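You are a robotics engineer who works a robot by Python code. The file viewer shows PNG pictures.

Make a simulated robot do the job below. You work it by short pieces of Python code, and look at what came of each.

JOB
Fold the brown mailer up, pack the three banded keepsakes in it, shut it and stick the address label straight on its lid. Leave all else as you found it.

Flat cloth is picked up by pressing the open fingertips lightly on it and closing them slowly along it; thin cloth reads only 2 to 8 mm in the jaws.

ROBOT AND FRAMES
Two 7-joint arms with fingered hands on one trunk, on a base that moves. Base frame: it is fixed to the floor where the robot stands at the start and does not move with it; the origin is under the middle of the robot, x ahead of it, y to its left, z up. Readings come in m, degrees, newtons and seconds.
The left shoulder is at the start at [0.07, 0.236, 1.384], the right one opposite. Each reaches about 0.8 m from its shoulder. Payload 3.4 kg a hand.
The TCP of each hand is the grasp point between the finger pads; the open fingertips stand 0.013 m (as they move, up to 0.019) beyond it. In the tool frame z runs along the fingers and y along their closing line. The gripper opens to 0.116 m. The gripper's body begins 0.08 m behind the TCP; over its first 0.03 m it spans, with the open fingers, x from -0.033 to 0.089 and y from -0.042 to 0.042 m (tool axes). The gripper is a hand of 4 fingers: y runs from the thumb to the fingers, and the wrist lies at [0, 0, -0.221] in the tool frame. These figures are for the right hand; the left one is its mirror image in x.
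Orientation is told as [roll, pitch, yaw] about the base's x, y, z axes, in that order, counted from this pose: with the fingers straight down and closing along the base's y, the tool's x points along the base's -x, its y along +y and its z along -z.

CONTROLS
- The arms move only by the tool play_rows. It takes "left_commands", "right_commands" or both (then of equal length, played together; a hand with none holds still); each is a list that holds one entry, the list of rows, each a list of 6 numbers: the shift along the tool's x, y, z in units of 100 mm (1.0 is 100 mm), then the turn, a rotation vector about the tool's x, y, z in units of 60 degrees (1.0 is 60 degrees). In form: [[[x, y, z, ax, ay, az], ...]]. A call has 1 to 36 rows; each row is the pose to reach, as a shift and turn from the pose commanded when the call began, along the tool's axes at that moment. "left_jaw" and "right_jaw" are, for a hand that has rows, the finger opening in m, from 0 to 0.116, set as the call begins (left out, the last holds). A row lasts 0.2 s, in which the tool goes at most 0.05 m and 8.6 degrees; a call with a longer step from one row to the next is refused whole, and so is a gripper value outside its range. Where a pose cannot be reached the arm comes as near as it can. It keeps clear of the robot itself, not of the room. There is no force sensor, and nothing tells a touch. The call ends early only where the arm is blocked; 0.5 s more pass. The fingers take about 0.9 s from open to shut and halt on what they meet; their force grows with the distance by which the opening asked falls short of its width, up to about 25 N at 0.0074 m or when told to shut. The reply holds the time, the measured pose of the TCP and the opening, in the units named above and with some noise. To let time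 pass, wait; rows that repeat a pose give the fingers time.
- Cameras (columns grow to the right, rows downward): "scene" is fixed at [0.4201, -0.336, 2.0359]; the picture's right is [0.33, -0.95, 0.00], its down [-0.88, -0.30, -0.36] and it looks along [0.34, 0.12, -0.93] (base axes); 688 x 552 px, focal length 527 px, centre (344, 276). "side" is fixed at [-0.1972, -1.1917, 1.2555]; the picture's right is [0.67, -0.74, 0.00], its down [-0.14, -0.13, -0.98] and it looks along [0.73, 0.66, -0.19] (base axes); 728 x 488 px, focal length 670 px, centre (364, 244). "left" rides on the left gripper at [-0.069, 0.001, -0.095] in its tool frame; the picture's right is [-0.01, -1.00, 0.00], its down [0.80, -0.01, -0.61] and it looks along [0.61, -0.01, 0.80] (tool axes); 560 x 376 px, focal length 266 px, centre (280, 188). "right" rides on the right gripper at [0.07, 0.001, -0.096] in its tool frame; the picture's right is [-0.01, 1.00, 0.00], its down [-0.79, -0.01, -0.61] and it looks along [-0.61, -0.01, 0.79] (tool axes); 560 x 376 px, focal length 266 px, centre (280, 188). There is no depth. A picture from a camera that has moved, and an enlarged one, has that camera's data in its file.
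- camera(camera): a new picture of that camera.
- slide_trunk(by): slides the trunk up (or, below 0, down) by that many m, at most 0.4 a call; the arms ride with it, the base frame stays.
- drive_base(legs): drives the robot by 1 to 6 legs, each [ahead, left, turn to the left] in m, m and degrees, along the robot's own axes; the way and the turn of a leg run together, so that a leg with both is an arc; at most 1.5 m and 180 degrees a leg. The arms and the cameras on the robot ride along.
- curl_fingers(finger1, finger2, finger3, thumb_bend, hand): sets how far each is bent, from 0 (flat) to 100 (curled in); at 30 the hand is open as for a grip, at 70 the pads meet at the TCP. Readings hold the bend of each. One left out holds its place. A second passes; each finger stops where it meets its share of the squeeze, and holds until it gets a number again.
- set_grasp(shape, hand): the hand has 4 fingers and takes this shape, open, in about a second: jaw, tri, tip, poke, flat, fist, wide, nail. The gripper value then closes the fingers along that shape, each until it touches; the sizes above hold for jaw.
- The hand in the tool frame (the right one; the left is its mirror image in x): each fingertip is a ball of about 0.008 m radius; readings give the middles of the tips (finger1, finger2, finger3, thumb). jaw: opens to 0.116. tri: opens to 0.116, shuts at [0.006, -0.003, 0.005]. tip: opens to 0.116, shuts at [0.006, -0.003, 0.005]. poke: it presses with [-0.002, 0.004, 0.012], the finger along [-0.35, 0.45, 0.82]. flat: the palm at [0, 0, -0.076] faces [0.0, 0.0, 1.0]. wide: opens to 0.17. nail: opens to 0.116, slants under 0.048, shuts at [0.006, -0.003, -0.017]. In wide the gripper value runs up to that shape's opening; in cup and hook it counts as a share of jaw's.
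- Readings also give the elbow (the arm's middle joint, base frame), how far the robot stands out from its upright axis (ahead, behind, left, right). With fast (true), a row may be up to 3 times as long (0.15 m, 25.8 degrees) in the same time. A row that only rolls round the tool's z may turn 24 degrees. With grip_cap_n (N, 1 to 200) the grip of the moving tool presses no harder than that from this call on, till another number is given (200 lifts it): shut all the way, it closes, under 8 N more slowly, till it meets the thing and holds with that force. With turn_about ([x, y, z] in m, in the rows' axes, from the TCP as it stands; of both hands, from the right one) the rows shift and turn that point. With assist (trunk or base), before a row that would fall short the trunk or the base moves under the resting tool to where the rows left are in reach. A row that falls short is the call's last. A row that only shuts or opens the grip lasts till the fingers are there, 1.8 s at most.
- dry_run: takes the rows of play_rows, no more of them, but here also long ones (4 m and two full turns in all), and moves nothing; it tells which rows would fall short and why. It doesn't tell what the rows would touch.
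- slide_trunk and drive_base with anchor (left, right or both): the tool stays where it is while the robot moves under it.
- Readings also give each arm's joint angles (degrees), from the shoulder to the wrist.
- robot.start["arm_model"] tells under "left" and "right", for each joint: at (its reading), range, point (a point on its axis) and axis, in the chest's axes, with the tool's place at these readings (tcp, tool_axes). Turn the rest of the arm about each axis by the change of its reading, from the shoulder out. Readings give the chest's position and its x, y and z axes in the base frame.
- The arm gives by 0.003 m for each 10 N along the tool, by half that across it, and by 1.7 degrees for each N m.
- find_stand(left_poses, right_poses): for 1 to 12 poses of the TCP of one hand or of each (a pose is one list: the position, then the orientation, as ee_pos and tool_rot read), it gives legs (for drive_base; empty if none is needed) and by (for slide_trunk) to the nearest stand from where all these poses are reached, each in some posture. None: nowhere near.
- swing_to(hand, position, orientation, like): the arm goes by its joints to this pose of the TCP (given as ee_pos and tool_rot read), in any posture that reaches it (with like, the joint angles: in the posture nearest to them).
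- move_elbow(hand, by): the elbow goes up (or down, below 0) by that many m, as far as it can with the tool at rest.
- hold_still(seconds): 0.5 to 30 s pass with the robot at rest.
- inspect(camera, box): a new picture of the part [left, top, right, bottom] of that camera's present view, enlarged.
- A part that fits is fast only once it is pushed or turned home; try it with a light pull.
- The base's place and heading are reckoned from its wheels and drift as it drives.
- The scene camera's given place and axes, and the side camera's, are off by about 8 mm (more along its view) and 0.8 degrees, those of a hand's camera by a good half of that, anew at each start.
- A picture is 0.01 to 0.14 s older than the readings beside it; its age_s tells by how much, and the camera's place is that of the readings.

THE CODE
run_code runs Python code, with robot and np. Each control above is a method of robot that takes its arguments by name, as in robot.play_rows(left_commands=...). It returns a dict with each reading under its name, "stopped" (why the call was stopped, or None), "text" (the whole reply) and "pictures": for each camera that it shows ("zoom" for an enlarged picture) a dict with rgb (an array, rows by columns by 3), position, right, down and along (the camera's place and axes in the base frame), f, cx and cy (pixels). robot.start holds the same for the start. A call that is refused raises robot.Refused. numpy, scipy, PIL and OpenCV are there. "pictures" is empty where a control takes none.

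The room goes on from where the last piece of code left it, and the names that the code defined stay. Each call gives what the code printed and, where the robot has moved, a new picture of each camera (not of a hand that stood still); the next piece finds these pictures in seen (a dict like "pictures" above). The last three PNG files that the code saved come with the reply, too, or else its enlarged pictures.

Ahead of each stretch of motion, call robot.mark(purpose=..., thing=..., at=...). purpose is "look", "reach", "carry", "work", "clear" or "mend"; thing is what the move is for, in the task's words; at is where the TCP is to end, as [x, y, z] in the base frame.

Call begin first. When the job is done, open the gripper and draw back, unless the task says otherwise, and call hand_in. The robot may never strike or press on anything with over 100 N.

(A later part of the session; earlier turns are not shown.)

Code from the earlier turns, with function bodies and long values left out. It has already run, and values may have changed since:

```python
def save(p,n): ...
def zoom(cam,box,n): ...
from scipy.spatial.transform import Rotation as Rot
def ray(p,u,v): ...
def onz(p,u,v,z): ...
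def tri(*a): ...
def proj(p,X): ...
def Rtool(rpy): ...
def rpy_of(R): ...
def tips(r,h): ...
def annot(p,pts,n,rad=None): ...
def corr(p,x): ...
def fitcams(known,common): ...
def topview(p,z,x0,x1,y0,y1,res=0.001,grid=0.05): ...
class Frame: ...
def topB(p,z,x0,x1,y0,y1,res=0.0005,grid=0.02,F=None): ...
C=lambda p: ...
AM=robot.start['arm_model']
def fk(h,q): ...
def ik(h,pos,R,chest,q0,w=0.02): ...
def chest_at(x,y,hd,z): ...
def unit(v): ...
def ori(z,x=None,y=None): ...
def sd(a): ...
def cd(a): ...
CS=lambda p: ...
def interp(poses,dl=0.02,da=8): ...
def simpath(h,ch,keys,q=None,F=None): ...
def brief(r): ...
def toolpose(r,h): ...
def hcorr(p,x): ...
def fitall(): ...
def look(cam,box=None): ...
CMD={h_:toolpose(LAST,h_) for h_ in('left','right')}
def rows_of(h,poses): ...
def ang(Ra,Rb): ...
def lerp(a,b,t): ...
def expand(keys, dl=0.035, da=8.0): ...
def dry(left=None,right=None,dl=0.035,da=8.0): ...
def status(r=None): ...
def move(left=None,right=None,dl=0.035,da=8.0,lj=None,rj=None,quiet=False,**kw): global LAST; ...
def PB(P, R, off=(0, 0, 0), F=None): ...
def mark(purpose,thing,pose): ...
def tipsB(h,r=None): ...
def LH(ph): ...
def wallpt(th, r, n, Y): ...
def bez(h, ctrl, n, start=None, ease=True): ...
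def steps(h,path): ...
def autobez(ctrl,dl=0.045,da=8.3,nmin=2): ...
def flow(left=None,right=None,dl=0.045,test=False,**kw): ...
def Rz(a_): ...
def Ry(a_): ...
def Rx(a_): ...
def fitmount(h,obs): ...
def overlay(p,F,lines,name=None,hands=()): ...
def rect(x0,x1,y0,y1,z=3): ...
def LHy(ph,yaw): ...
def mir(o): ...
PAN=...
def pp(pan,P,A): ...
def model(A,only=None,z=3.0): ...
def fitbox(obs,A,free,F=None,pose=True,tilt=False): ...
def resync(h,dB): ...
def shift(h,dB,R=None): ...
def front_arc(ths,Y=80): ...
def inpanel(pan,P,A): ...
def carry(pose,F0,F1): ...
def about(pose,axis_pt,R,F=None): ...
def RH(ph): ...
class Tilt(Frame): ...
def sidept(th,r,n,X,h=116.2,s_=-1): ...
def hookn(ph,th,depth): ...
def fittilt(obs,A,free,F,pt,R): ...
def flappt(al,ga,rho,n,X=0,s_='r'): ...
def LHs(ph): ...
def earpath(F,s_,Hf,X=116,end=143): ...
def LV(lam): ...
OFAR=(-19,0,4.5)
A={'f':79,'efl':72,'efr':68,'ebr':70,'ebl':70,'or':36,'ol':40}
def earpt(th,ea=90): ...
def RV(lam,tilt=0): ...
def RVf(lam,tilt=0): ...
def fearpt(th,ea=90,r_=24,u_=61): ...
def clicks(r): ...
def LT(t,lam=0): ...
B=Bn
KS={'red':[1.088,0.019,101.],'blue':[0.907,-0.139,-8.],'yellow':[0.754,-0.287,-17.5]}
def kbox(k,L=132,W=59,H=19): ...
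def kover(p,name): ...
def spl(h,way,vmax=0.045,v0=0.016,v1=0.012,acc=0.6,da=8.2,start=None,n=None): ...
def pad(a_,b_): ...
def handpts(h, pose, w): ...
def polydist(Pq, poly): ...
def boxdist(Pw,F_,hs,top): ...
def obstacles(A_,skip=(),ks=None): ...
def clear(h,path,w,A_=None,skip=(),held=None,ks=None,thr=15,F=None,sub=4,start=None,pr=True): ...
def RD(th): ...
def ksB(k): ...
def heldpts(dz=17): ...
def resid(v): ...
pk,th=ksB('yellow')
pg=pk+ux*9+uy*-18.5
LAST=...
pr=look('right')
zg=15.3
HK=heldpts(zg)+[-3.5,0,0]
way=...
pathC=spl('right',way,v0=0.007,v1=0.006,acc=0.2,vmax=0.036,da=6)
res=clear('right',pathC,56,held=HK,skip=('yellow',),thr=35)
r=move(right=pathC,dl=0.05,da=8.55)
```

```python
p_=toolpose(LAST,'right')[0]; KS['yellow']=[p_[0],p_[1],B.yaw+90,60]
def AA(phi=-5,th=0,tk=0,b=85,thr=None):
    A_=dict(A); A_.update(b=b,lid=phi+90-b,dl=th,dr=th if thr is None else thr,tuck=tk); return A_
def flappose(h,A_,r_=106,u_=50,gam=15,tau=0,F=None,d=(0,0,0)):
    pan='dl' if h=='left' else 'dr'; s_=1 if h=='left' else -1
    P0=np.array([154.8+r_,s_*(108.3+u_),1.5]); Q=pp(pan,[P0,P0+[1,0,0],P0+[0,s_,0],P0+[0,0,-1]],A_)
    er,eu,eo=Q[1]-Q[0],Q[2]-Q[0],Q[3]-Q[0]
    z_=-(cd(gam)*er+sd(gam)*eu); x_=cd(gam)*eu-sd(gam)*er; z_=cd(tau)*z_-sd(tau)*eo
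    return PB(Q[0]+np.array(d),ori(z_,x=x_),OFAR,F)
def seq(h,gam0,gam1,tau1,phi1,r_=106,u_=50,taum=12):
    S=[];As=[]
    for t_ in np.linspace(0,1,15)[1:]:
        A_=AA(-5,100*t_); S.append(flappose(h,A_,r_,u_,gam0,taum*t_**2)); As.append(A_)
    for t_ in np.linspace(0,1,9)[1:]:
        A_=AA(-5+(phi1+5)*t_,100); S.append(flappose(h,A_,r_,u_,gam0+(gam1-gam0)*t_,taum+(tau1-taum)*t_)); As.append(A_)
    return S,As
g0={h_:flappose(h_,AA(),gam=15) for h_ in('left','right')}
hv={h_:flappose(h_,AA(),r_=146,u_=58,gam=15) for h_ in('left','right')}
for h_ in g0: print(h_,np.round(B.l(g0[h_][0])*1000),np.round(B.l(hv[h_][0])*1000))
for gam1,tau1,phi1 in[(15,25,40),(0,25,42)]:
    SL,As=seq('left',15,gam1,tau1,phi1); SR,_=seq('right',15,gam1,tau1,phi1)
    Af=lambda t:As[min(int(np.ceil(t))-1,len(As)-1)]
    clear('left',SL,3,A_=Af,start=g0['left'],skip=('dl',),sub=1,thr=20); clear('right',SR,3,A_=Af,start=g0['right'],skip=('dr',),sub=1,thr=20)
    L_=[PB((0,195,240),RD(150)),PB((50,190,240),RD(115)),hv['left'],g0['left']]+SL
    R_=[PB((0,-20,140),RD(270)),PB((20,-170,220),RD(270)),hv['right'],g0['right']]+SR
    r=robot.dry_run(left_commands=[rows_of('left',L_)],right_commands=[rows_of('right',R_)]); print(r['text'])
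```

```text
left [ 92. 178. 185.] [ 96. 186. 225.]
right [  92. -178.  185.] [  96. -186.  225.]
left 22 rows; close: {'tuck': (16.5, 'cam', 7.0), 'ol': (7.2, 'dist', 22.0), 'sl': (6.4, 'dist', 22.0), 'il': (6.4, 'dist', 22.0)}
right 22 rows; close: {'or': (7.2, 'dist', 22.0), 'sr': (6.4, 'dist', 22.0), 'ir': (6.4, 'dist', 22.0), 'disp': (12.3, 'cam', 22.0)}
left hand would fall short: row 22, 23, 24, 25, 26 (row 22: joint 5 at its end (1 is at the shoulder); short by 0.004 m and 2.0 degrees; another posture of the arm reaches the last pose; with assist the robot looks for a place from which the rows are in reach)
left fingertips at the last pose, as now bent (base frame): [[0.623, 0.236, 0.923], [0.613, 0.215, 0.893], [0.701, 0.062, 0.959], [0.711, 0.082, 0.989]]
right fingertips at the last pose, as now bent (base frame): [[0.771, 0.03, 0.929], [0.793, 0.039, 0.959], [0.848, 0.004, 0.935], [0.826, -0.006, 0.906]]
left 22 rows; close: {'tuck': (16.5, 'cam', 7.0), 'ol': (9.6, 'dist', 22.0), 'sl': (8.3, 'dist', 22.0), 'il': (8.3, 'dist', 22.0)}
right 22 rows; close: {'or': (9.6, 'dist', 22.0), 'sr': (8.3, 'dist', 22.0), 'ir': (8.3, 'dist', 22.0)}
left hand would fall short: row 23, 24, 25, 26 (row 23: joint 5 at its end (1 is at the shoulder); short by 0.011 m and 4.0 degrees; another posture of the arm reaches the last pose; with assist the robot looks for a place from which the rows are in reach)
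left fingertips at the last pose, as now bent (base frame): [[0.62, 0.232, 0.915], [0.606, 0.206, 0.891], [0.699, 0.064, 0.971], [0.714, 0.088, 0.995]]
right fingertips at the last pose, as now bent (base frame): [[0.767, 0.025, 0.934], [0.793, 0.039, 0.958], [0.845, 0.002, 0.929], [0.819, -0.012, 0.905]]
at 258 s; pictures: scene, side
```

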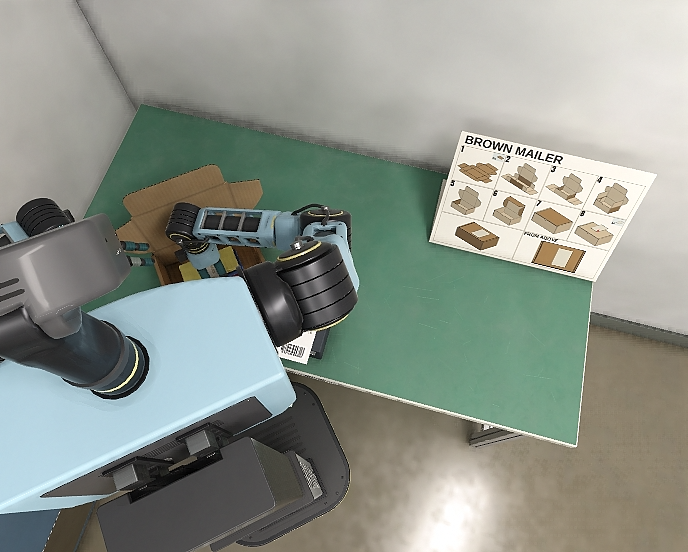

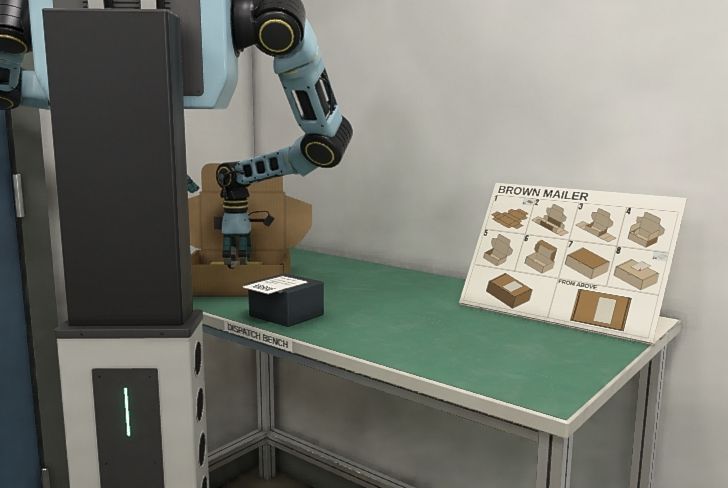

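```python
def chest_now(r=None):
    r=r or LAST; return np.array(r['chest position']),np.array(r['chest axes']).T
def ik6(h,pose,chest,q0,j3):
    cp,cR=chest; pl=cR.T@(pose[0]-cp); Rl=cR.T@pose[1]; q=np.array(q0,float); q[2]=j3; idx=[0,1,3,4,5,6]
    for it in range(60):
        p,Rr,P,A_=fk(h,q); e=np.r_[pl-p,0.25*Rot.from_matrix(Rl@Rr.T).as_rotvec()]
        if np.linalg.norm(e)<1e-4: break
        J=np.r_[np.cross(A_,p-P).T,0.25*A_.T][:,idx]; dq=np.linalg.solve(J.T@J+1e-5*np.eye(6),J.T@e); dq*=min(1,0.3/(abs(dq).max()+1e-9)); q[idx]+=np.degrees(dq)
    return q,np.linalg.norm(e),cp+cR@P[3]
def sweep(h,pose,chest=None,q0=None,js=range(-140,-19,10)):
    chest=chest or chest_now(); q0=q0 if q0 is not None else LAST[h+'_joint angles']; rg=np.array(AM[h]['range']); out=[]
    qs,_,_=ik6(h,pose,chest,q0,-85)
    for j3 in js:
        q,e,el=ik6(h,pose,chest,qs,j3)
        if e<1e-3: out.append((round(min((q-rg[:,0]).min(),(rg[:,1]-q).min()),0),np.round(q).astype(int).tolist(),np.round(el,2).tolist()))
    return out
for gam,tau,phi in[(15,25,40),(0,25,42),(0,35,42),(10,35,40),(-10,25,42),(-15,30,42)]:
    po=flappose('left',AA(phi,100),gam=gam,tau=tau); o_=sweep('left',po)
    print(gam,tau,phi)
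    for x_ in o_[::2]: print('   ',x_)
```

```text
15 25 40
    (np.float64(-43.0), [61, 14, -140, 100, -207, 75, 61], [0.42, 0.3, 1.25])
    (np.float64(-54.0), [45, 26, -120, 100, -218, 66, 46], [0.34, 0.3, 1.21])
    (np.float64(-62.0), [28, 31, -100, 100, -226, 56, 34], [0.29, 0.27, 1.18])
    (np.float64(-67.0), [11, 31, -80, 100, -231, 46, 22], [0.24, 0.23, 1.16])
    (np.float64(-71.0), [-6, 26, -60, 100, -235, 35, 9], [0.21, 0.17, 1.15])
    (np.float64(-67.0), [-21, 13, -40, 100, -231, 20, -14], [0.2, 0.08, 1.15])
    (np.float64(-0.0), [-34, -8, -20, 100, -164, 11, -105], [0.23, -0.02, 1.17])
0 25 42
    (np.float64(-34.0), [68, 16, -140, 106, -198, 63, 64], [0.42, 0.32, 1.29])
    (np.float64(-40.0), [52, 29, -120, 106, -204, 56, 44], [0.34, 0.32, 1.24])
    (np.float64(-42.0), [34, 35, -100, 106, -206, 50, 28], [0.29, 0.29, 1.2])
    (np.float64(-43.0), [16, 35, -80, 106, -207, 44, 12], [0.25, 0.25, 1.18])
    (np.float64(-40.0), [-1, 29, -60, 106, -204, 38, -8], [0.22, 0.19, 1.15])
    (np.float64(-30.0), [-18, 16, -40, 106, -194, 32, -39], [0.2, 0.1, 1.14])
    (np.float64(-8.0), [-32, -8, -20, 106, -172, 30, -90], [0.24, -0.01, 1.16])
0 35 42
    (np.float64(-52.0), [66, 23, -140, 103, -216, 54, 71], [0.39, 0.33, 1.28])
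    (np.float64(-56.0), [50, 34, -120, 103, -220, 44, 55], [0.32, 0.32, 1.24])
    (np.float64(-55.0), [34, 39, -100, 103, -219, 36, 39], [0.27, 0.3, 1.21])
    (np.float64(-51.0), [17, 39, -80, 103, -215, 29, 21], [0.23, 0.26, 1.19])
    (np.float64(-38.0), [0, 34, -60, 103, -202, 22, -5], [0.21, 0.21, 1.16])
    (np.float64(-10.0), [-16, 23, -40, 103, -174, 20, -51], [0.19, 0.13, 1.15])
    (np.float64(19.0), [-28, 1, -20, 103, -145, 28, -104], [0.22, 0.03, 1.15])
10 35 40
    (np.float64(-56.0), [62, 21, -140, 101, -220, 62, 68], [0.39, 0.32, 1.26])
    (np.float64(-63.0), [47, 32, -120, 101, -227, 51, 54], [0.32, 0.31, 1.23])
    (np.float64(-67.0), [31, 37, -100, 101, -231, 41, 42], [0.27, 0.29, 1.2])
    (np.float64(-68.0), [14, 37, -80, 101, -232, 32, 30], [0.23, 0.25, 1.18])
    (np.float64(-63.0), [-2, 32, -60, 101, -227, 22, 11], [0.21, 0.2, 1.16])
    (np.float64(-32.0), [-18, 21, -40, 101, -196, 12, -37], [0.19, 0.12, 1.15])
    (np.float64(23.0), [-30, 0, -20, 101, -136, 19, -120], [0.22, 0.02, 1.15])
-10 25 42
    (np.float64(-27.0), [74, 18, -140, 109, -191, 51, 65], [0.42, 0.33, 1.31])
    (np.float64(-26.0), [57, 31, -120, 109, -190, 48, 42], [0.35, 0.33, 1.26])
    (np.float64(-25.0), [39, 37, -100, 109, -189, 46, 22], [0.29, 0.31, 1.22])
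    (np.float64(-22.0), [21, 37, -80, 109, -186, 44, 4], [0.26, 0.27, 1.19])
    (np.float64(-19.0), [3, 31, -60, 109, -183, 43, -17], [0.23, 0.21, 1.16])
    (np.float64(-14.0), [-14, 18, -40, 109, -178, 43, -45], [0.21, 0.13, 1.14])
    (np.float64(-8.0), [-28, -7, -20, 109, -172, 45, -83], [0.25, 0.0, 1.15])
-15 30 42
    (np.float64(-33.0), [75, 22, -140, 108, -197, 41, 70], [0.4, 0.34, 1.32])
    (np.float64(-26.0), [59, 35, -120, 108, -190, 37, 44], [0.34, 0.34, 1.27])
    (np.float64(-19.0), [42, 40, -100, 108, -183, 36, 21], [0.29, 0.32, 1.23])
    (np.float64(-12.0), [24, 40, -80, 108, -176, 36, 0], [0.25, 0.28, 1.2])
    (np.float64(-5.0), [6, 35, -60, 108, -169, 37, -23], [0.22, 0.23, 1.17])
    (np.float64(1.0), [-10, 22, -40, 108, -163, 42, -49], [0.21, 0.15, 1.15])
    (np.float64(4.0), [-24, -1, -20, 108, -160, 50, -82], [0.24, 0.03, 1.14])
at 258 s; pictures: none, as the robot has not moved
```

```python
def best(h,pose,chest,js=range(-120,-49,10),q0=None):
    o_=sweep(h,pose,chest,q0,js)
    return max(o_,key=lambda x_:x_[0]) if o_ else None
cp,cR=chest_now(); fw=cR[:,0]*[1,1,0]; lf=cR[:,1]*[1,1,0]
for dz,back,side_ in[(-0.13,0,0),(-0.20,0,0),(-0.13,0.08,0),(-0.2,0.08,0),(-0.26,0.08,0),(-0.2,0.12,0),(-0.13,0.0,0.08),(-0.2,0.05,0.08),(-0.2,0.1,-0.08)]:
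    ch=(cp+[0,0,dz]-fw*back+lf*side_,cR); print('dz',dz,'back',back,'left',side_)
    for nm,po in[('L0',flappose('left',AA(),gam=15)),('L(15,25,40)',flappose('left',AA(40,100),gam=15,tau=25)),('L(0,25,42)',flappose('left',AA(42,100),gam=0,tau=25)),('L(-15,25,42)',flappose('left',AA(42,100),gam=-15,tau=25))]:
        print('    ',nm,best('left',po,ch))
    for nm,po in[('R0',flappose('right',AA(),gam=15)),('R(15,25,40)',flappose('right',AA(40,100),gam=15,tau=25))]:
        print('    ',nm,best('right',po,ch,q0=[40,40,-70,90,-130,70,100]))
print(AM['right']['range'])
```

```text
dz -0.13 back 0 left 0
     L0 (np.float64(41.0), [90, 31, -100, 83, -75, 72, -131], [0.38, 0.36, 1.27])
     L(15,25,40) (np.float64(-39.0), [61, 33, -120, 127, -203, 77, 34], [0.35, 0.34, 1.14])
     L(0,25,42) (np.float64(-22.0), [70, 35, -120, 131, -186, 67, 37], [0.35, 0.36, 1.18])
     L(-15,25,42) (np.float64(2.0), [70, 41, -110, 131, -162, 55, 26], [0.32, 0.37, 1.19])
     R0 (np.float64(38.0), [90, 57, -100, 86, -73, 77, 26], [0.9, -0.26, 1.27])
     R(15,25,40) (np.float64(-63.0), [-11, 80, -50, 136, -227, 36, 213], [0.81, -0.41, 1.21])
dz -0.2 back 0 left 0
     L0 (np.float64(38.0), [99, 32, -100, 85, -69, 77, -130], [0.38, 0.36, 1.24])
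     L(15,25,40) (np.float64(-27.0), [74, 32, -120, 139, -191, 83, 34], [0.37, 0.36, 1.13])
     L(0,25,42) (np.float64(-9.0), [86, 35, -120, 141, -173, 71, 39], [0.36, 0.37, 1.17])
     L(-15,25,42) (np.float64(5.0), [98, 38, -120, 139, -149, 53, 37], [0.35, 0.37, 1.22])
     R0 (np.float64(34.0), [106, 57, -110, 87, -65, 81, 27], [0.89, -0.26, 1.24])
     R(15,25,40) (np.float64(-50.0), [67, 94, -120, 149, -214, 37, 209], [0.82, -0.42, 1.19])
dz -0.13 back 0.08 left 0
     L0 (np.float64(25.0), [79, 15, -80, 50, -87, 85, -147], [0.39, 0.27, 1.23])
     L(15,25,40) (np.float64(-31.0), [71, 31, -120, 117, -195, 64, 39], [0.31, 0.3, 1.18])
     L(0,25,42) (np.float64(-13.0), [69, 37, -110, 119, -177, 54, 27], [0.29, 0.3, 1.18])
     L(-15,25,42) (np.float64(15.0), [68, 40, -100, 117, -149, 47, 10], [0.27, 0.31, 1.19])
     R0 (np.float64(37.0), [93, 37, -110, 54, -61, 78, 12], [0.83, -0.22, 1.28])
     R(15,25,40) (np.float64(-40.0), [4, 71, -50, 126, -204, 28, 194], [0.76, -0.45, 1.17])
dz -0.2 back 0.08 left 0
     L0 (np.float64(27.0), [91, 17, -90, 52, -74, 87, -145], [0.39, 0.28, 1.21])
     L(15,25,40) (np.float64(-19.0), [84, 33, -120, 128, -183, 68, 37], [0.32, 0.31, 1.16])
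     L(0,25,42) (np.float64(-1.0), [92, 35, -120, 128, -165, 55, 36], [0.31, 0.31, 1.2])
     L(-15,25,42) (np.float64(20.0), [100, 36, -120, 124, -138, 41, 26], [0.3, 0.31, 1.23])
     R0 (np.float64(30.0), [101, 38, -110, 55, -60, 85, 15], [0.83, -0.23, 1.24])
     R(15,25,40) (np.float64(-25.0), [12, 81, -50, 137, -189, 32, 191], [0.78, -0.45, 1.15])
dz -0.26 back 0.08 left 0
     L0 (np.float64(25.0), [102, 15, -100, 49, -62, 88, -147], [0.39, 0.27, 1.2])
     L(15,25,40) (np.float64(-7.0), [98, 33, -120, 134, -171, 68, 38], [0.32, 0.31, 1.16])
     L(0,25,42) (np.float64(11.0), [106, 35, -120, 133, -153, 54, 36], [0.3, 0.31, 1.2])
     L(-15,25,42) (np.float64(17.0), [113, 37, -120, 127, -124, 40, 22], [0.29, 0.31, 1.22])
     R0 (np.float64(26.0), [111, 35, -120, 53, -50, 89, 13], [0.82, -0.22, 1.22])
     R(15,25,40) (np.float64(-14.0), [23, 88, -50, 144, -174, 34, 186], [0.78, -0.46, 1.13])
dz -0.2 back 0.12 left 0
     L0 None
     L(15,25,40) (np.float64(-16.0), [87, 32, -120, 121, -180, 61, 37], [0.29, 0.28, 1.18])
     L(0,25,42) (np.float64(4.0), [74, 39, -100, 121, -160, 54, 15], [0.25, 0.28, 1.14])
     L(-15,25,42) (np.float64(28.0), [91, 38, -110, 116, -131, 42, 10], [0.27, 0.29, 1.2])
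     R0 (np.float64(21.0), [97, 20, -120, 23, -47, 91, 1], [0.78, -0.18, 1.22])
     R(15,25,40) (np.float64(-13.0), [18, 74, -50, 130, -177, 30, 178], [0.75, -0.46, 1.12])
dz -0.13 back 0.0 left 0.08
     L0 (np.float64(41.0), [89, 18, -100, 75, -75, 71, -126], [0.39, 0.39, 1.27])
     L(15,25,40) (np.float64(-28.0), [64, 12, -120, 116, -192, 83, 38], [0.38, 0.36, 1.14])
     L(0,25,42) (np.float64(-12.0), [74, 14, -120, 120, -176, 73, 44], [0.39, 0.37, 1.19])
     L(-15,25,42) (np.float64(7.0), [85, 16, -120, 121, -157, 56, 46], [0.39, 0.39, 1.24])
     R0 (np.float64(37.0), [96, 61, -110, 77, -68, 78, 13], [0.84, -0.22, 1.28])
     R(15,25,40) (np.float64(-86.0), [-14, 96, -50, 131, -250, 35, 248], [0.77, -0.35, 1.28])
dz -0.2 back 0.05 left 0.08
     L0 (np.float64(33.0), [96, 10, -100, 56, -66, 79, -136], [0.38, 0.33, 1.23])
     L(15,25,40) (np.float64(-11.0), [86, 11, -120, 121, -175, 78, 44], [0.37, 0.34, 1.17])
     L(0,25,42) (np.float64(4.0), [95, 14, -120, 122, -160, 64, 47], [0.36, 0.35, 1.21])
     L(-15,25,42) (np.float64(24.0), [103, 17, -120, 120, -140, 46, 42], [0.35, 0.35, 1.25])
     R0 (np.float64(27.0), [107, 48, -120, 60, -56, 85, 6], [0.8, -0.2, 1.25])
     R(15,25,40) (np.float64(-44.0), [79, 102, -120, 136, -208, 15, 209], [0.7, -0.43, 1.2])
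dz -0.2 back 0.1 left -0.08
     L0 (np.float64(16.0), [87, 21, -80, 45, -83, 93, -156], [0.41, 0.22, 1.2])
     L(15,25,40) (np.float64(-16.0), [15, 48, -50, 131, -180, 50, -18], [0.19, 0.16, 1.02])
     L(0,25,42) (np.float64(7.0), [34, 54, -60, 131, -157, 53, -14], [0.21, 0.2, 1.06])
     L(-15,25,42) (np.float64(19.0), [99, 54, -120, 125, -130, 35, 4], [0.26, 0.25, 1.22])
     R0 (np.float64(32.0), [100, 26, -110, 49, -57, 83, 20], [0.86, -0.25, 1.24])
     R(15,25,40) (np.float64(-17.0), [15, 57, -50, 133, -181, 47, 169], [0.81, -0.47, 1.05])
[[-66.0, 170.0], [-23.0, 147.0], [-147.0, 147.0], [2.0, 144.0], [-164.0, 164.0], [-115.0, 115.0], [-172.0, 172.0]]
at 258 s; pictures: none, as the robot has not moved
```

```python
def tuckmax(h,gam,tau,th=93,phi=37,r_=106,u_=50):
    po=flappose(h,AA(phi,th),r_,u_,gam,tau); S,rad,N=handpts(h,po,4); Sb=(S-B.o)@B.R*1000
    for tk in range(0,100,2):
        A_=AA(phi,th,tk); d_=polydist(Sb,pp('tuck',[(x_,y_,1.5) for x_,y_ in PAN['tuck'][3]],A_))-1.5-rad
        if d_.min()<1: return tk,N[d_.argmin()]
    return 100,''
for r_,u_ in[(106,50),(104,56),(96,56)]:
    print(r_,u_,{(g_,t_):tuckmax('left',g_,t_,r_=r_,u_=u_)[0] for g_ in(-20,-10,0,10) for t_ in(20,28,34)})
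for dz,back,side_ in[(-0.13,0,0),(-0.2,0.08,0),(-0.2,0.12,0),(-0.26,0.12,0),(-0.22,0.16,0),(-0.28,0.16,0)]:
    ch=(cp+[0,0,dz]-fw*back+lf*side_,cR); print('dz',dz,'back',back,'left',side_)
    for nm,po in[('L0',flappose('left',AA(),gam=15,tau=-20)),('L(0,28,37)',flappose('left',AA(37,93),gam=0,tau=28)),('L(-10,28,37)',flappose('left',AA(37,93),gam=-10,tau=28))]:
        print('    ',nm,best('left',po,ch))
    for nm,po in[('R0',flappose('right',AA(),gam=10,tau=-20)),('R(-10,20,37)',flappose('right',AA(37,93),gam=-10,tau=20)),('R(-20,20,37)',flappose('right',AA(37,93),gam=-20,tau=20))]:
        print('    ',nm,best('right',po,ch,q0=[40,40,-70,90,-130,70,100]))
```

```text
106 50 {(-20, 20): 0, (-20, 28): 26, (-20, 34): 34, (-10, 20): 18, (-10, 28): 38, (-10, 34): 44, (0, 20): 34, (0, 28): 48, (0, 34): 52, (10, 20): 52, (10, 28): 58, (10, 34): 62}
104 56 {(-20, 20): 8, (-20, 28): 36, (-20, 34): 44, (-10, 20): 24, (-10, 28): 44, (-10, 34): 52, (0, 20): 42, (0, 28): 54, (0, 34): 58, (10, 20): 58, (10, 28): 62, (10, 34): 66}
96 56 {(-20, 20): 6, (-20, 28): 42, (-20, 34): 54, (-10, 20): 26, (-10, 28): 50, (-10, 34): 60, (0, 20): 40, (0, 28): 60, (0, 34): 66, (10, 20): 62, (10, 28): 68, (10, 34): 72}
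dz -0.13 back 0 left 0
     L0 (np.float64(39.0), [89, 41, -100, 105, -103, 61, -109], [0.34, 0.38, 1.26])
     L(0,28,37) (np.float64(-8.0), [46, 47, -90, 133, -172, 58, 2], [0.27, 0.34, 1.13])
     L(-10,28,37) (np.float64(10.0), [64, 46, -100, 132, -154, 54, 7], [0.3, 0.36, 1.18])
     R0 (np.float64(35.0), [98, 68, -110, 109, -94, 59, 44], [0.89, -0.31, 1.28])
     R(-10,20,37) (np.float64(4.0), [84, 86, -120, 140, -140, 38, 162], [0.84, -0.39, 1.26])
     R(-20,20,37) (np.float64(8.0), [90, 83, -120, 136, -117, 43, 150], [0.86, -0.38, 1.26])
dz -0.2 back 0.08 left 0
     L0 (np.float64(47.0), [98, 31, -100, 84, -86, 64, -125], [0.33, 0.31, 1.23])
     L(0,28,37) (np.float64(16.0), [78, 45, -100, 127, -148, 51, 5], [0.26, 0.32, 1.15])
     L(-10,28,37) (np.float64(21.0), [103, 39, -120, 123, -129, 37, 11], [0.29, 0.32, 1.24])
     R0 (np.float64(46.0), [98, 55, -100, 87, -85, 69, 34], [0.84, -0.31, 1.23])
     R(-10,20,37) (np.float64(13.0), [103, 78, -120, 131, -112, 43, 149], [0.81, -0.41, 1.21])
     R(-20,20,37) (np.float64(20.0), [107, 73, -120, 124, -93, 48, 141], [0.82, -0.39, 1.22])
dz -0.2 back 0.12 left 0
     L0 (np.float64(39.0), [97, 25, -100, 69, -82, 64, -133], [0.33, 0.27, 1.23])
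     L(0,28,37) (np.float64(22.0), [80, 42, -100, 119, -142, 46, 0], [0.24, 0.29, 1.16])
     L(-10,28,37) (np.float64(30.0), [94, 39, -110, 114, -121, 39, -4], [0.26, 0.29, 1.21])
     R0 (np.float64(46.0), [97, 47, -100, 73, -82, 69, 28], [0.81, -0.3, 1.23])
     R(-10,20,37) (np.float64(22.0), [104, 70, -120, 122, -106, 40, 146], [0.8, -0.41, 1.22])
     R(-20,20,37) (np.float64(30.0), [98, 67, -110, 114, -90, 50, 136], [0.8, -0.39, 1.21])
dz -0.26 back 0.12 left 0
     L0 (np.float64(38.0), [103, 24, -100, 68, -77, 70, -134], [0.33, 0.26, 1.2])
     L(0,28,37) (np.float64(22.0), [110, 38, -120, 122, -132, 38, 12], [0.26, 0.28, 1.21])
     L(-10,28,37) (np.float64(27.0), [113, 37, -120, 117, -106, 34, -4], [0.26, 0.28, 1.22])
     R0 (np.float64(39.0), [104, 46, -100, 72, -79, 76, 28], [0.81, -0.3, 1.19])
     R(-10,20,37) (np.float64(20.0), [115, 72, -120, 124, -96, 47, 142], [0.79, -0.42, 1.18])
     R(-20,20,37) (np.float64(28.0), [108, 68, -110, 116, -83, 57, 136], [0.8, -0.4, 1.18])
dz -0.22 back 0.16 left 0
     L0 (np.float64(29.0), [93, 16, -90, 50, -85, 71, -143], [0.34, 0.22, 1.2])
     L(0,28,37) (np.float64(31.0), [94, 38, -110, 111, -133, 38, 0], [0.24, 0.26, 1.19])
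     L(-10,28,37) (np.float64(39.0), [62, 36, -70, 105, -121, 60, -29], [0.23, 0.24, 1.08])
     R0 (np.float64(43.0), [98, 37, -100, 56, -77, 72, 20], [0.78, -0.28, 1.21])
     R(-10,20,37) (np.float64(31.0), [99, 66, -110, 113, -99, 44, 139], [0.78, -0.41, 1.2])
     R(-20,20,37) (np.float64(39.0), [93, 62, -100, 105, -86, 55, 131], [0.78, -0.4, 1.19])
dz -0.28 back 0.16 left 0
     L0 (np.float64(28.0), [95, 13, -80, 47, -91, 81, -144], [0.34, 0.21, 1.15])
     L(0,28,37) (np.float64(30.0), [104, 39, -110, 114, -121, 39, -4], [0.23, 0.26, 1.17])
     L(-10,28,37) (np.float64(37.0), [106, 37, -110, 107, -97, 40, -18], [0.24, 0.25, 1.18])
     R0 (np.float64(37.0), [109, 34, -110, 52, -67, 75, 18], [0.77, -0.27, 1.19])
     R(-10,20,37) (np.float64(30.0), [108, 67, -110, 114, -91, 50, 137], [0.77, -0.42, 1.16])
     R(-20,20,37) (np.float64(39.0), [101, 62, -100, 105, -81, 62, 132], [0.78, -0.4, 1.15])
at 258 s; pictures: none, as the robot has not moved
```

```python
PAR={'left':dict(r=101,u=54,g0=15,g1=-4,t0=-20,t1=10,t2=29),'right':dict(r=103,u=53,g0=10,g1=-10,t0=-20,t1=8,t2=25)}
def ss(t): return t*t*(3-2*t)
def closeseq(h,n1=15,n2=9,phi1=37,F=None,b0=85):
    q_=PAR[h]; S=[];As=[]
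    for t_ in np.linspace(0,1,n1+1)[1:]:
        A_=AA(b0-90,100*t_,b=b0); S.append(flappose(h,A_,q_['r'],q_['u'],q_['g0'],q_['t0']+(q_['t1']-q_['t0'])*t_,F)); As.append(A_)
    for t_ in np.linspace(0,1,n2+1)[1:]:
        ph=b0-90+(phi1-b0+90)*t_; A_=AA(ph,np.interp(ph,[26,phi1],[100,95]),b=b0)
        S.append(flappose(h,A_,q_['r'],q_['u'],q_['g0']+(q_['g1']-q_['g0'])*t_,q_['t1']+(q_['t2']-q_['t1'])*t_,F)); As.append(A_)
    return S,As
g0={h_:flappose(h_,AA(),q_['r'],q_['u'],q_['g0'],q_['t0']) for h_,q_ in PAR.items()}
hv={h_:flappose(h_,AA(),q_['r']+44,q_['u']+9,q_['g0'],q_['t0']) for h_,q_ in PAR.items()}
ch=(cp+[0,0,-0.21]-fw*0.14,cR)
for h_ in PAR:
    S_,As=closeseq(h_); Af=lambda t:As[min(int(np.ceil(t))-1,len(As)-1)]
    clear(h_,S_,4,A_=Af,start=g0[h_],skip=('d'+h_[0],),sub=1,thr=20)
    clear(h_,[g0[h_]],72,start=hv[h_],thr=20)
    print(np.round(B.l(hv[h_][0])*1000), np.round(B.R.T@hv[h_][1],2).T.tolist())
    for po in (hv[h_],g0[h_],S_[7],S_[14],S_[-1]): print('    ',best(h_,po,ch,q0=[90,40,-100,90,-100,60,-60 if h_=='left' else 80]))
def mixR(R1,R2,t): return lerp((np.zeros(3),R1),(np.zeros(3),R2),t)[1]
Rr0=B.R.T@CMD['right'][1]; Rr1=B.R.T@hv['right'][1]; Pr=B.l(hv['right'][0])*1000
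Rl0=B.R.T@CMD['left'][1]; Rl1=B.R.T@hv['left'][1]; Pl=B.l(hv['left'][0])*1000
wayR=[PB((0,-4,100),Rr0),PB((-2,-60,170),mixR(Rr0,Rr1,0.3)),PB((18,-150,232),mixR(Rr0,Rr1,0.7)),PB((62,Pr[1]+2,Pr[2]+16),mixR(Rr0,Rr1,0.92)),hv['right']]
wayL=[PB((0,196,244),mixR(Rl0,Rl1,0.5)),PB((45,196,248),mixR(Rl0,Rl1,0.85)),hv['left']]
pathR=spl('right',wayR,v0=0.014,v1=0.01); pathL=spl('left',wayL,v1=0.01)
n_=max(len(pathR),len(pathL)); pathR=spl('right',wayR,v0=0.014,v1=0.01,n=n_); pathL=spl('left',wayL,v1=0.01,n=n_)
clear('right',pathR,74,thr=22); clear('left',pathL,lambda t:max(50,170-22*t),thr=22)
r=dry(left=pathL,right=pathR,dl=0.05,da=8.55)
```

```text
left 24 rows; close: {'tuck': (15.8, 'cam', 10.0), 'ol': (14.7, 'dist', 24.0), 'sl': (13.0, 'dist', 24.0), 'il': (13.0, 'dist', 24.0)}
left 1 rows; close: {}
[ 94. 191. 223.] [[-0.02, 0.97, -0.26], [0.96, 0.09, 0.25], [0.26, -0.24, -0.93]]
     (np.float64(32.0), [96, 21, -90, 59, -84, 74, -140], [0.33, 0.24, 1.22])
     (np.float64(34.0), [96, 21, -100, 61, -79, 65, -138], [0.33, 0.24, 1.22])
     (np.float64(39.0), [99, 18, -100, 70, -83, 76, -75], [0.34, 0.24, 1.23])
     (np.float64(36.0), [93, 13, -90, 71, -93, 79, -23], [0.36, 0.22, 1.21])
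     (np.float64(31.0), [92, 39, -110, 113, -133, 37, 3], [0.25, 0.28, 1.19])
right 24 rows; close: {'sr': (18.8, 'dist', 24.0), 'ir': (18.8, 'dist', 24.0)}
right 1 rows; close: {}
[  94. -190.  227.] [[-0.02, -0.98, -0.17], [-0.97, 0.06, -0.25], [0.26, 0.16, -0.95]]
     (np.float64(40.0), [102, 42, -100, 61, -77, 75, 22], [0.79, -0.29, 1.24])
     (np.float64(45.0), [98, 43, -100, 65, -80, 70, 24], [0.8, -0.29, 1.22])
     (np.float64(37.0), [106, 41, -110, 76, -77, 78, 87], [0.79, -0.29, 1.25])
     (np.float64(33.0), [107, 39, -110, 81, -74, 75, 139], [0.79, -0.28, 1.25])
     (np.float64(28.0), [95, 71, -110, 116, -97, 37, 136], [0.78, -0.42, 1.2])
right 12 rows; close: {'f': (21.9, 'dist', 0.25), 'b': (18.4, 'dist', 0.25), 'lid': (14.5, 'prox', 0.25), 'blue': (12.5, 'dist', 0.25), 'yellow': (4.5, 'dist', 0.25)}
left 12 rows; close: {}
12 rows: every row is in reach
left fingertips at the last pose, as now bent (base frame): [[0.771, 0.368, 1.083], [0.744, 0.392, 1.072], [0.625, 0.254, 1.027], [0.651, 0.229, 1.037]]
right fingertips at the last pose, as now bent (base frame): [[0.953, 0.004, 1.029], [0.929, 0.033, 1.036], [0.98, 0.077, 1.054], [1.004, 0.048, 1.048]]
at 258 s; pictures: scene, side
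```

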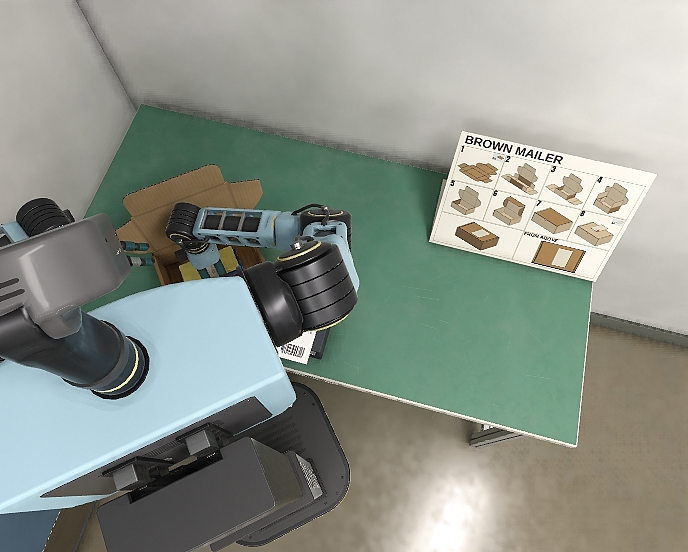

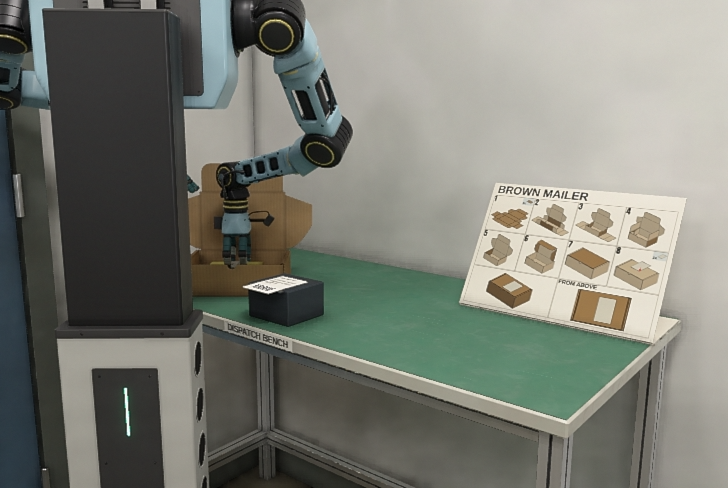

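```python
mark('clear','yellow keepsake',CMD['right'])
r=move(right=[CMD['right']],rj=0.074,quiet=True); print(r['right_opening'])
mark('reach','dust flaps of the mailer',hv['right'])
r=move(left=pathL,right=pathR,dl=0.05,da=8.55,lj=0.05,grip_cap_n=200)
pL0=look('left'); pR0=look('right')
overlay(pL0,B,model(A),'l1.png'); overlay(pR0,B,model(A),'r1.png')
```

```text
0.0738
t 262.4 stopped None
left B [ 95.6 189.6 223.5] err(B) [ 1.4 -1.2  0. ] aerr [-0.3  0.1 -0.2] open 0.0495 q [70, 41, -93, 99, -115, 57, -114] elb [0.3302, 0.3684, 1.3275]
right B [  93.9 -189.   227.6] err(B) [-0.6  0.7  0.5] aerr [ 0.1  0.  -0. ] open 0.0737 q [34, 60, -47, 102, -116, 69, 36] elb [0.8573, -0.3179, 1.288]
at 262 s; pictures: scene, right, left, side, l1.png, r1.png
```

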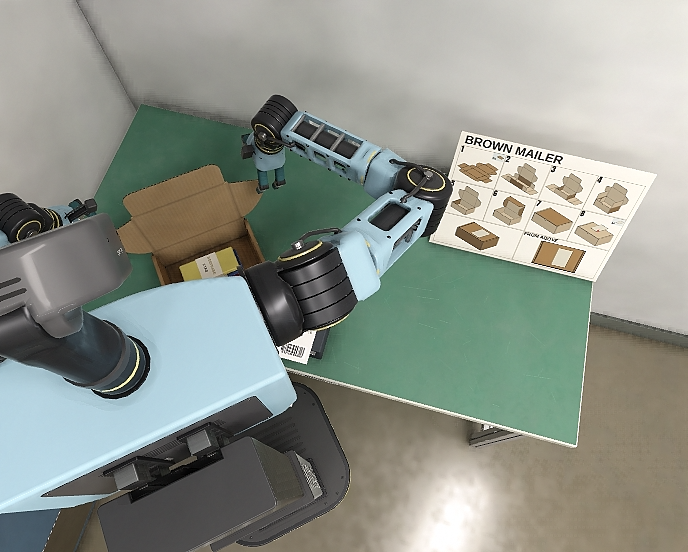

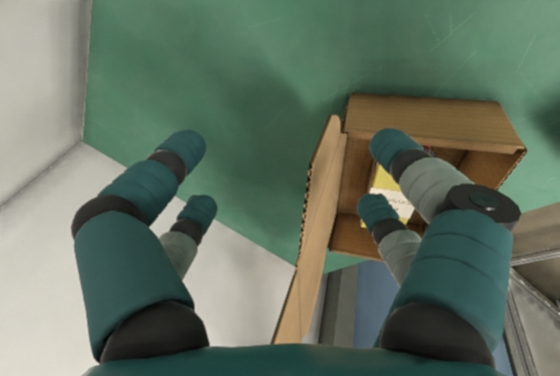

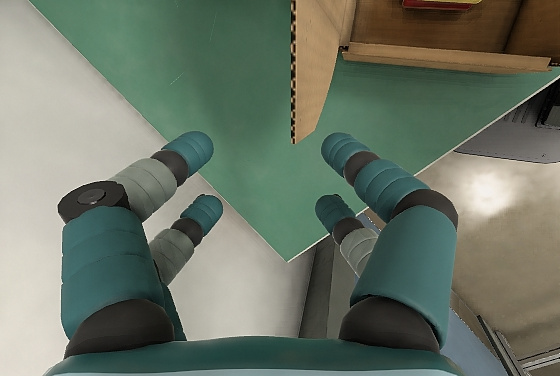

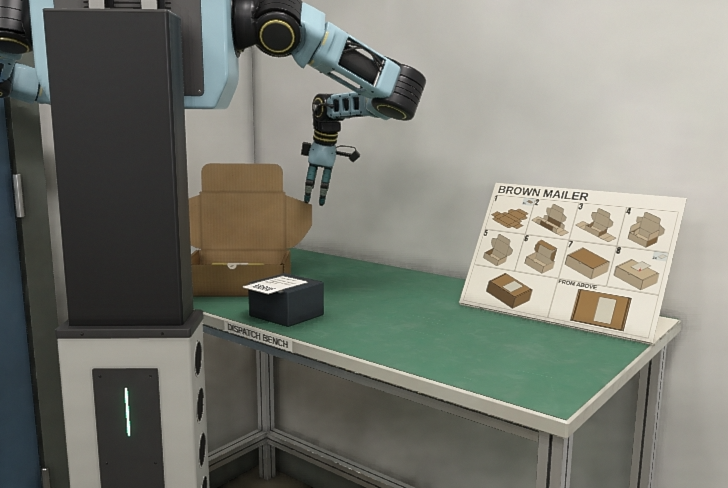

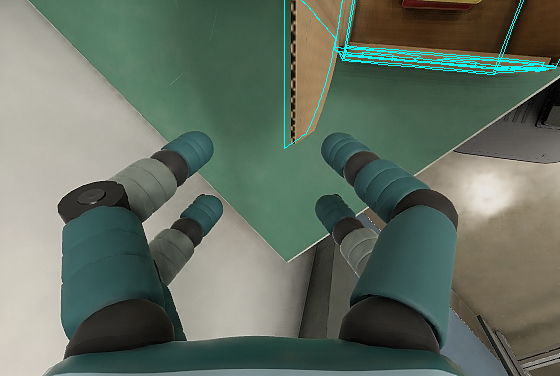

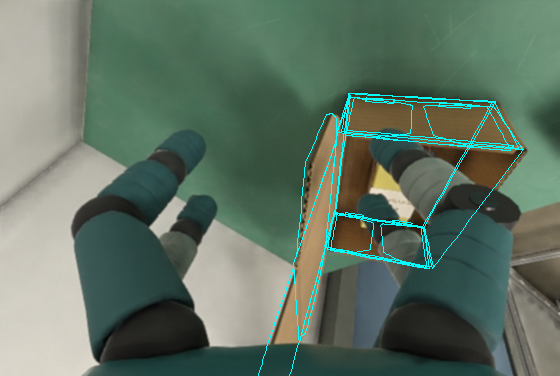

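```python
mark('reach','dust flaps of the mailer',hv['right'])
r=robot.drive_base(legs=[[-0.14,0,0]],anchor='both'); LAST=r; status(r); print(r['stopped'], r['robot x, y, heading'])
assert not r['stopped']
r=robot.slide_trunk(by=-0.21,anchor='both'); LAST=r; status(r); print(r['stopped'], r['chest position'])
pL1=look('left'); pR1=look('right')
overlay(pL1,B,model(A),'l1.png'); overlay(pR1,B,model(A),'r1.png')
```

```text
t 265.9 stopped None
left B [ 93.5 189.4 224.4] err(B) [-0.7 -1.4  0.9] aerr [-0.4  0.   0.1] open 0.0497 q [72, 17, -86, 50, -98, 57, -145] elb [0.3353, 0.2211, 1.324]
right B [  92.2 -189.1  227.9] err(B) [-2.3  0.6  0.8] aerr [0.2 0.1 0.1] open 0.0737 q [56, 33, -51, 55, -118, 71, 15] elb [0.767, -0.2762, 1.285]
None [0.3056, -0.2125, 44.7]
t 269.6 stopped None
left B [ 91.2 189.4 225.7] err(B) [-3.  -1.4  2.2] aerr [-0.3 -0.1  0.1] open 0.0497 q [91, 22, -81, 61, -92, 78, -139] elb [0.3219, 0.2448, 1.2085]
right B [  92.7 -188.7  227.8] err(B) [-1.8  1.1  0.7] aerr [ 0.1  0.1 -0. ] open 0.0737 q [75, 36, -47, 64, -113, 95, 21] elb [0.7895, -0.2722, 1.1528]
None [0.3123, -0.2109, 1.1961]
at 270 s; pictures: scene, side, l1.png, r1.png
```

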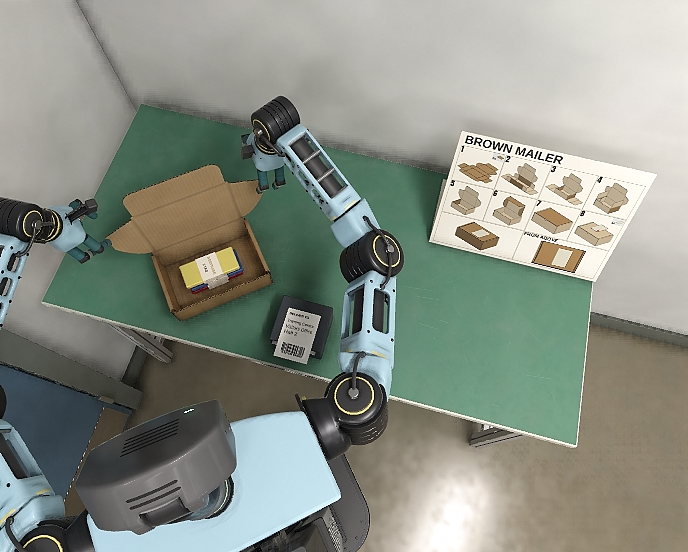

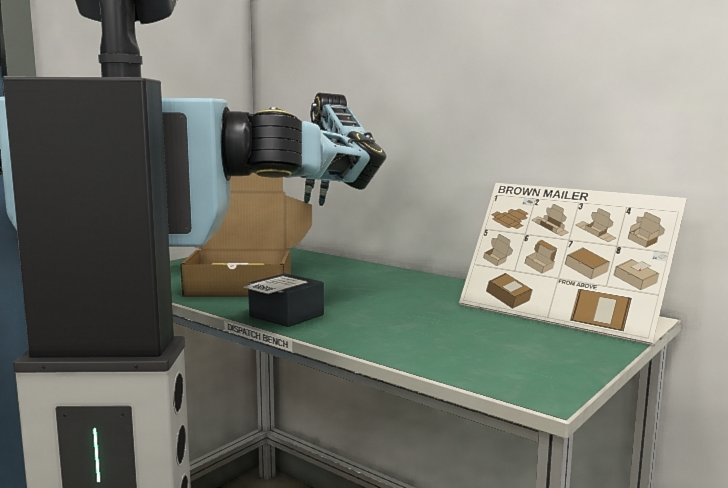

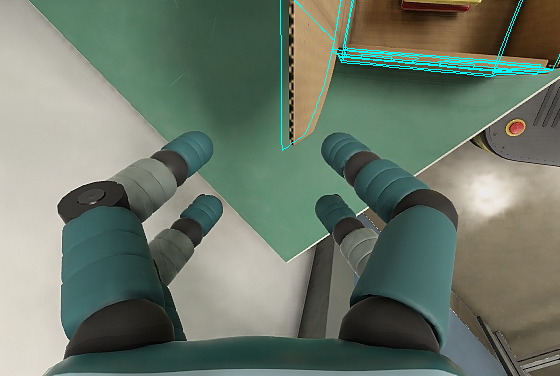

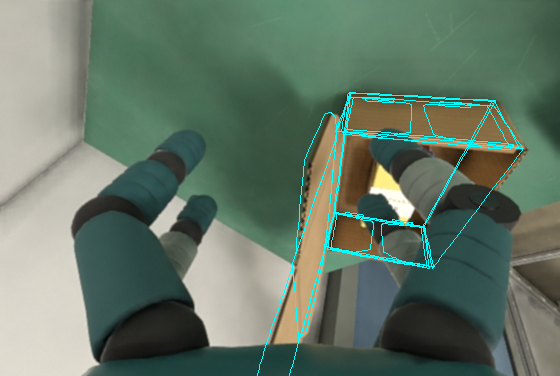

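```python
pS=look('scene',[95,155,305,325]); overlay(pS,B,model(A,only=['f','b','lid','tuck','dl','dr','sl','sr']),'s1.png'); save(pS,'s0.png')
pLab=look('scene',[260,285,360,370]); save(pLab,'lab.png')
```

```text
at 270 s; pictures: s1.png, s0.png, lab.png
```

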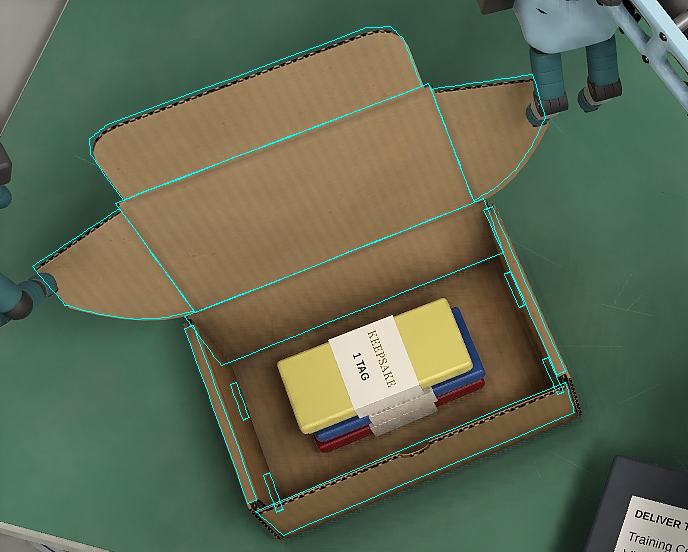

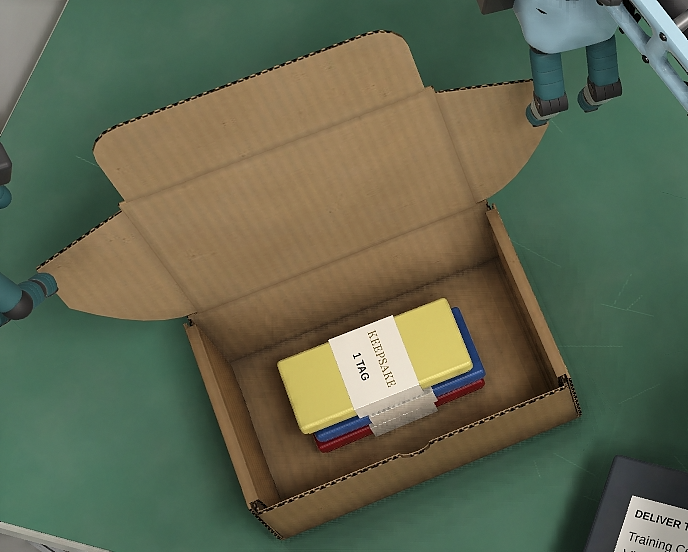

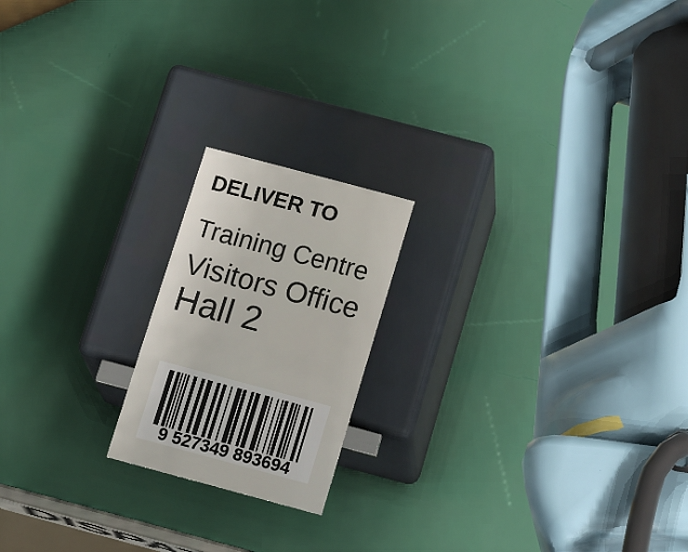

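```python
zL=look('left',[270,0,560,195]); save(zL,'l1.png')
zR=look('right',[270,80,560,275]); save(zR,'r1.png')
```

```text
at 270 s; pictures: l1.png, r1.png
```

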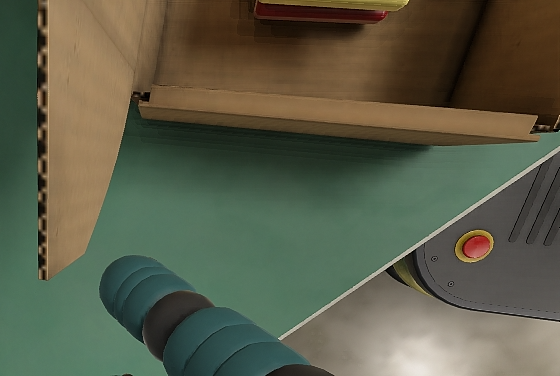

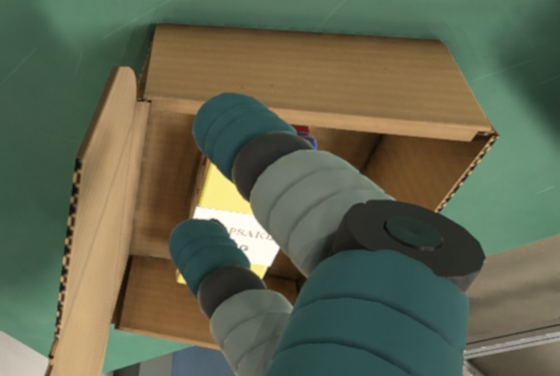

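```python
obs=[(zL,'dl',(272.8,177.3,3),(48,280)),(zL,'dl',(220.8,177.3,3),(85,254)),(zL,'sl',(73.3,204.5,0),(152,86)),(zL,'sl',(-73.3,204.5,0),(538,115)),
     (zR,'dr',(272.8,-177.3,3),(83,161)),(zR,'base',(77.4,-121,1),(156,24)),(zR,'base',(-77.4,-121,1),(443,40)),(zR,'f',(-155,-116.2,0),(498,136))]
G,A2=fitbox(obs,A,['b','dl','dr'])
G,A2=fitbox(obs,A,['b'])
obs2=[(pS,'dl',(272.8,177.3,3),(39,273)),(pS,'lid',(303.5,108.3,3),(119,205)),(pS,'lid',(303.5,-108.3,3),(432,88)),(pS,'f',(-155,116.2,0),(258,514)),(pS,'f',(-155,-116.2,0),(570,387)),(pS,'base',(-77.4,-121,1),(581,413))]
G2,A3=fitbox(obs2,A,['b'])
overlay(zL,G,model(A2),'l1.png'); overlay(zR,G,model(A2),'r1.png')
```

```text
pose shift [-2.  -0.9  0.1] {'b': np.float64(81.7), 'dl': np.float64(11.8), 'dr': np.float64(12.1)} res [-1.7  1.6  1.7  1.3 -2.1  2.1 -0.9  4.2 -0.2  0.4 -0.4 -3.4 -0.4 -4.2  2.9 -2.8]
pose shift [-2.1 -1.   0.2] {'b': np.float64(86.2)} res [-0.5  3.4 -1.1  2.5 -1.9  2.  -0.5  3.8  0.6 -1.3 -0.5 -3.5 -0.4 -4.5  3.  -3. ]
pose shift [-0.2 -1.3 -0.1] {'b': np.float64(86.1)} res [-2.5 -1.9  0.3  1.8  1.   0.1  0.3  0.5 -0.9 -1.   2.   0.3]
at 270 s; pictures: l1.png, r1.png
```

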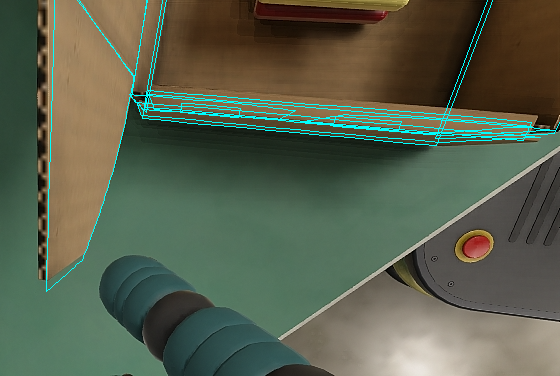

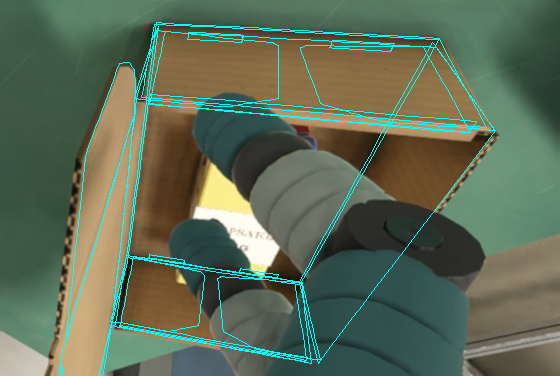

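```python
B_old=B; B=G; A['b']=86.2
PAR['left']['u']=52.5; PAR['right']['u']=52
for h_ in('left','right'):
    m_=toolpose(LAST,h_); CMD[h_]=(0.3*CMD[h_][0]+0.7*m_[0],CMD[h_][1])
g0={h_:flappose(h_,AA(-3.8,b=86.2),q_['r'],q_['u'],q_['g0'],q_['t0']) for h_,q_ in PAR.items()}
SEQ={h_:closeseq(h_,b0=86.2)[0] for h_ in PAR}
pathL=spl('left',[g0['left']],v0=0.012,v1=0.008,n=4); pathR=spl('right',[g0['right']],v0=0.012,v1=0.008,n=4)
clear('left',pathL,40,thr=15); clear('right',pathR,40,thr=15)
r=dry(left=pathL+SEQ['left'],right=pathR+SEQ['right'],dl=0.05,da=8.55); assert 'every row' in r['text']
print(len(pathL),len(pathR),steps('left',pathL+SEQ['left']),steps('right',pathR+SEQ['right']))
mark('reach','dust flaps of the mailer',g0['right'])
r=move(left=pathL,right=pathR,dl=0.05,da=8.55,lj=0.03,rj=0.03)
```

```text
left 4 rows; close: {'dl': (13.0, 'dist', 1.25)}
right 4 rows; close: {'dr': (13.1, 'dist', 1.25)}
28 rows: every row is in reach
left fingertips at the last pose, as now bent (base frame): [[0.665, 0.191, 0.932], [0.644, 0.166, 0.911], [0.675, 0.116, 0.942], [0.694, 0.14, 0.962]]
right fingertips at the last pose, as now bent (base frame): [[0.763, 0.02, 0.951], [0.789, 0.042, 0.969], [0.854, -0.008, 0.93], [0.827, -0.03, 0.914]]
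4 4 (np.float64(0.0162), np.float64(6.4)) (np.float64(0.0156), np.float64(6.6))
t 270.9 stopped None
left B [ 87.  180.1 180. ] err(B) [ 0.4 -0.1  0.1] aerr [-0.3  0.2 -0.2] open 0.0294 q [87, 24, -83, 67, -95, 72, -135] elb [0.3159, 0.2474, 1.1842]
right B [  84.5 -178.7  184.4] err(B) [-2.4  1.   0.8] aerr [ 0.2  0.2 -0.2] open 0.0308 q [68, 39, -48, 70, -114, 90, 24] elb [0.7888, -0.2888, 1.1303]
at 271 s; pictures: scene, right, left, side
```

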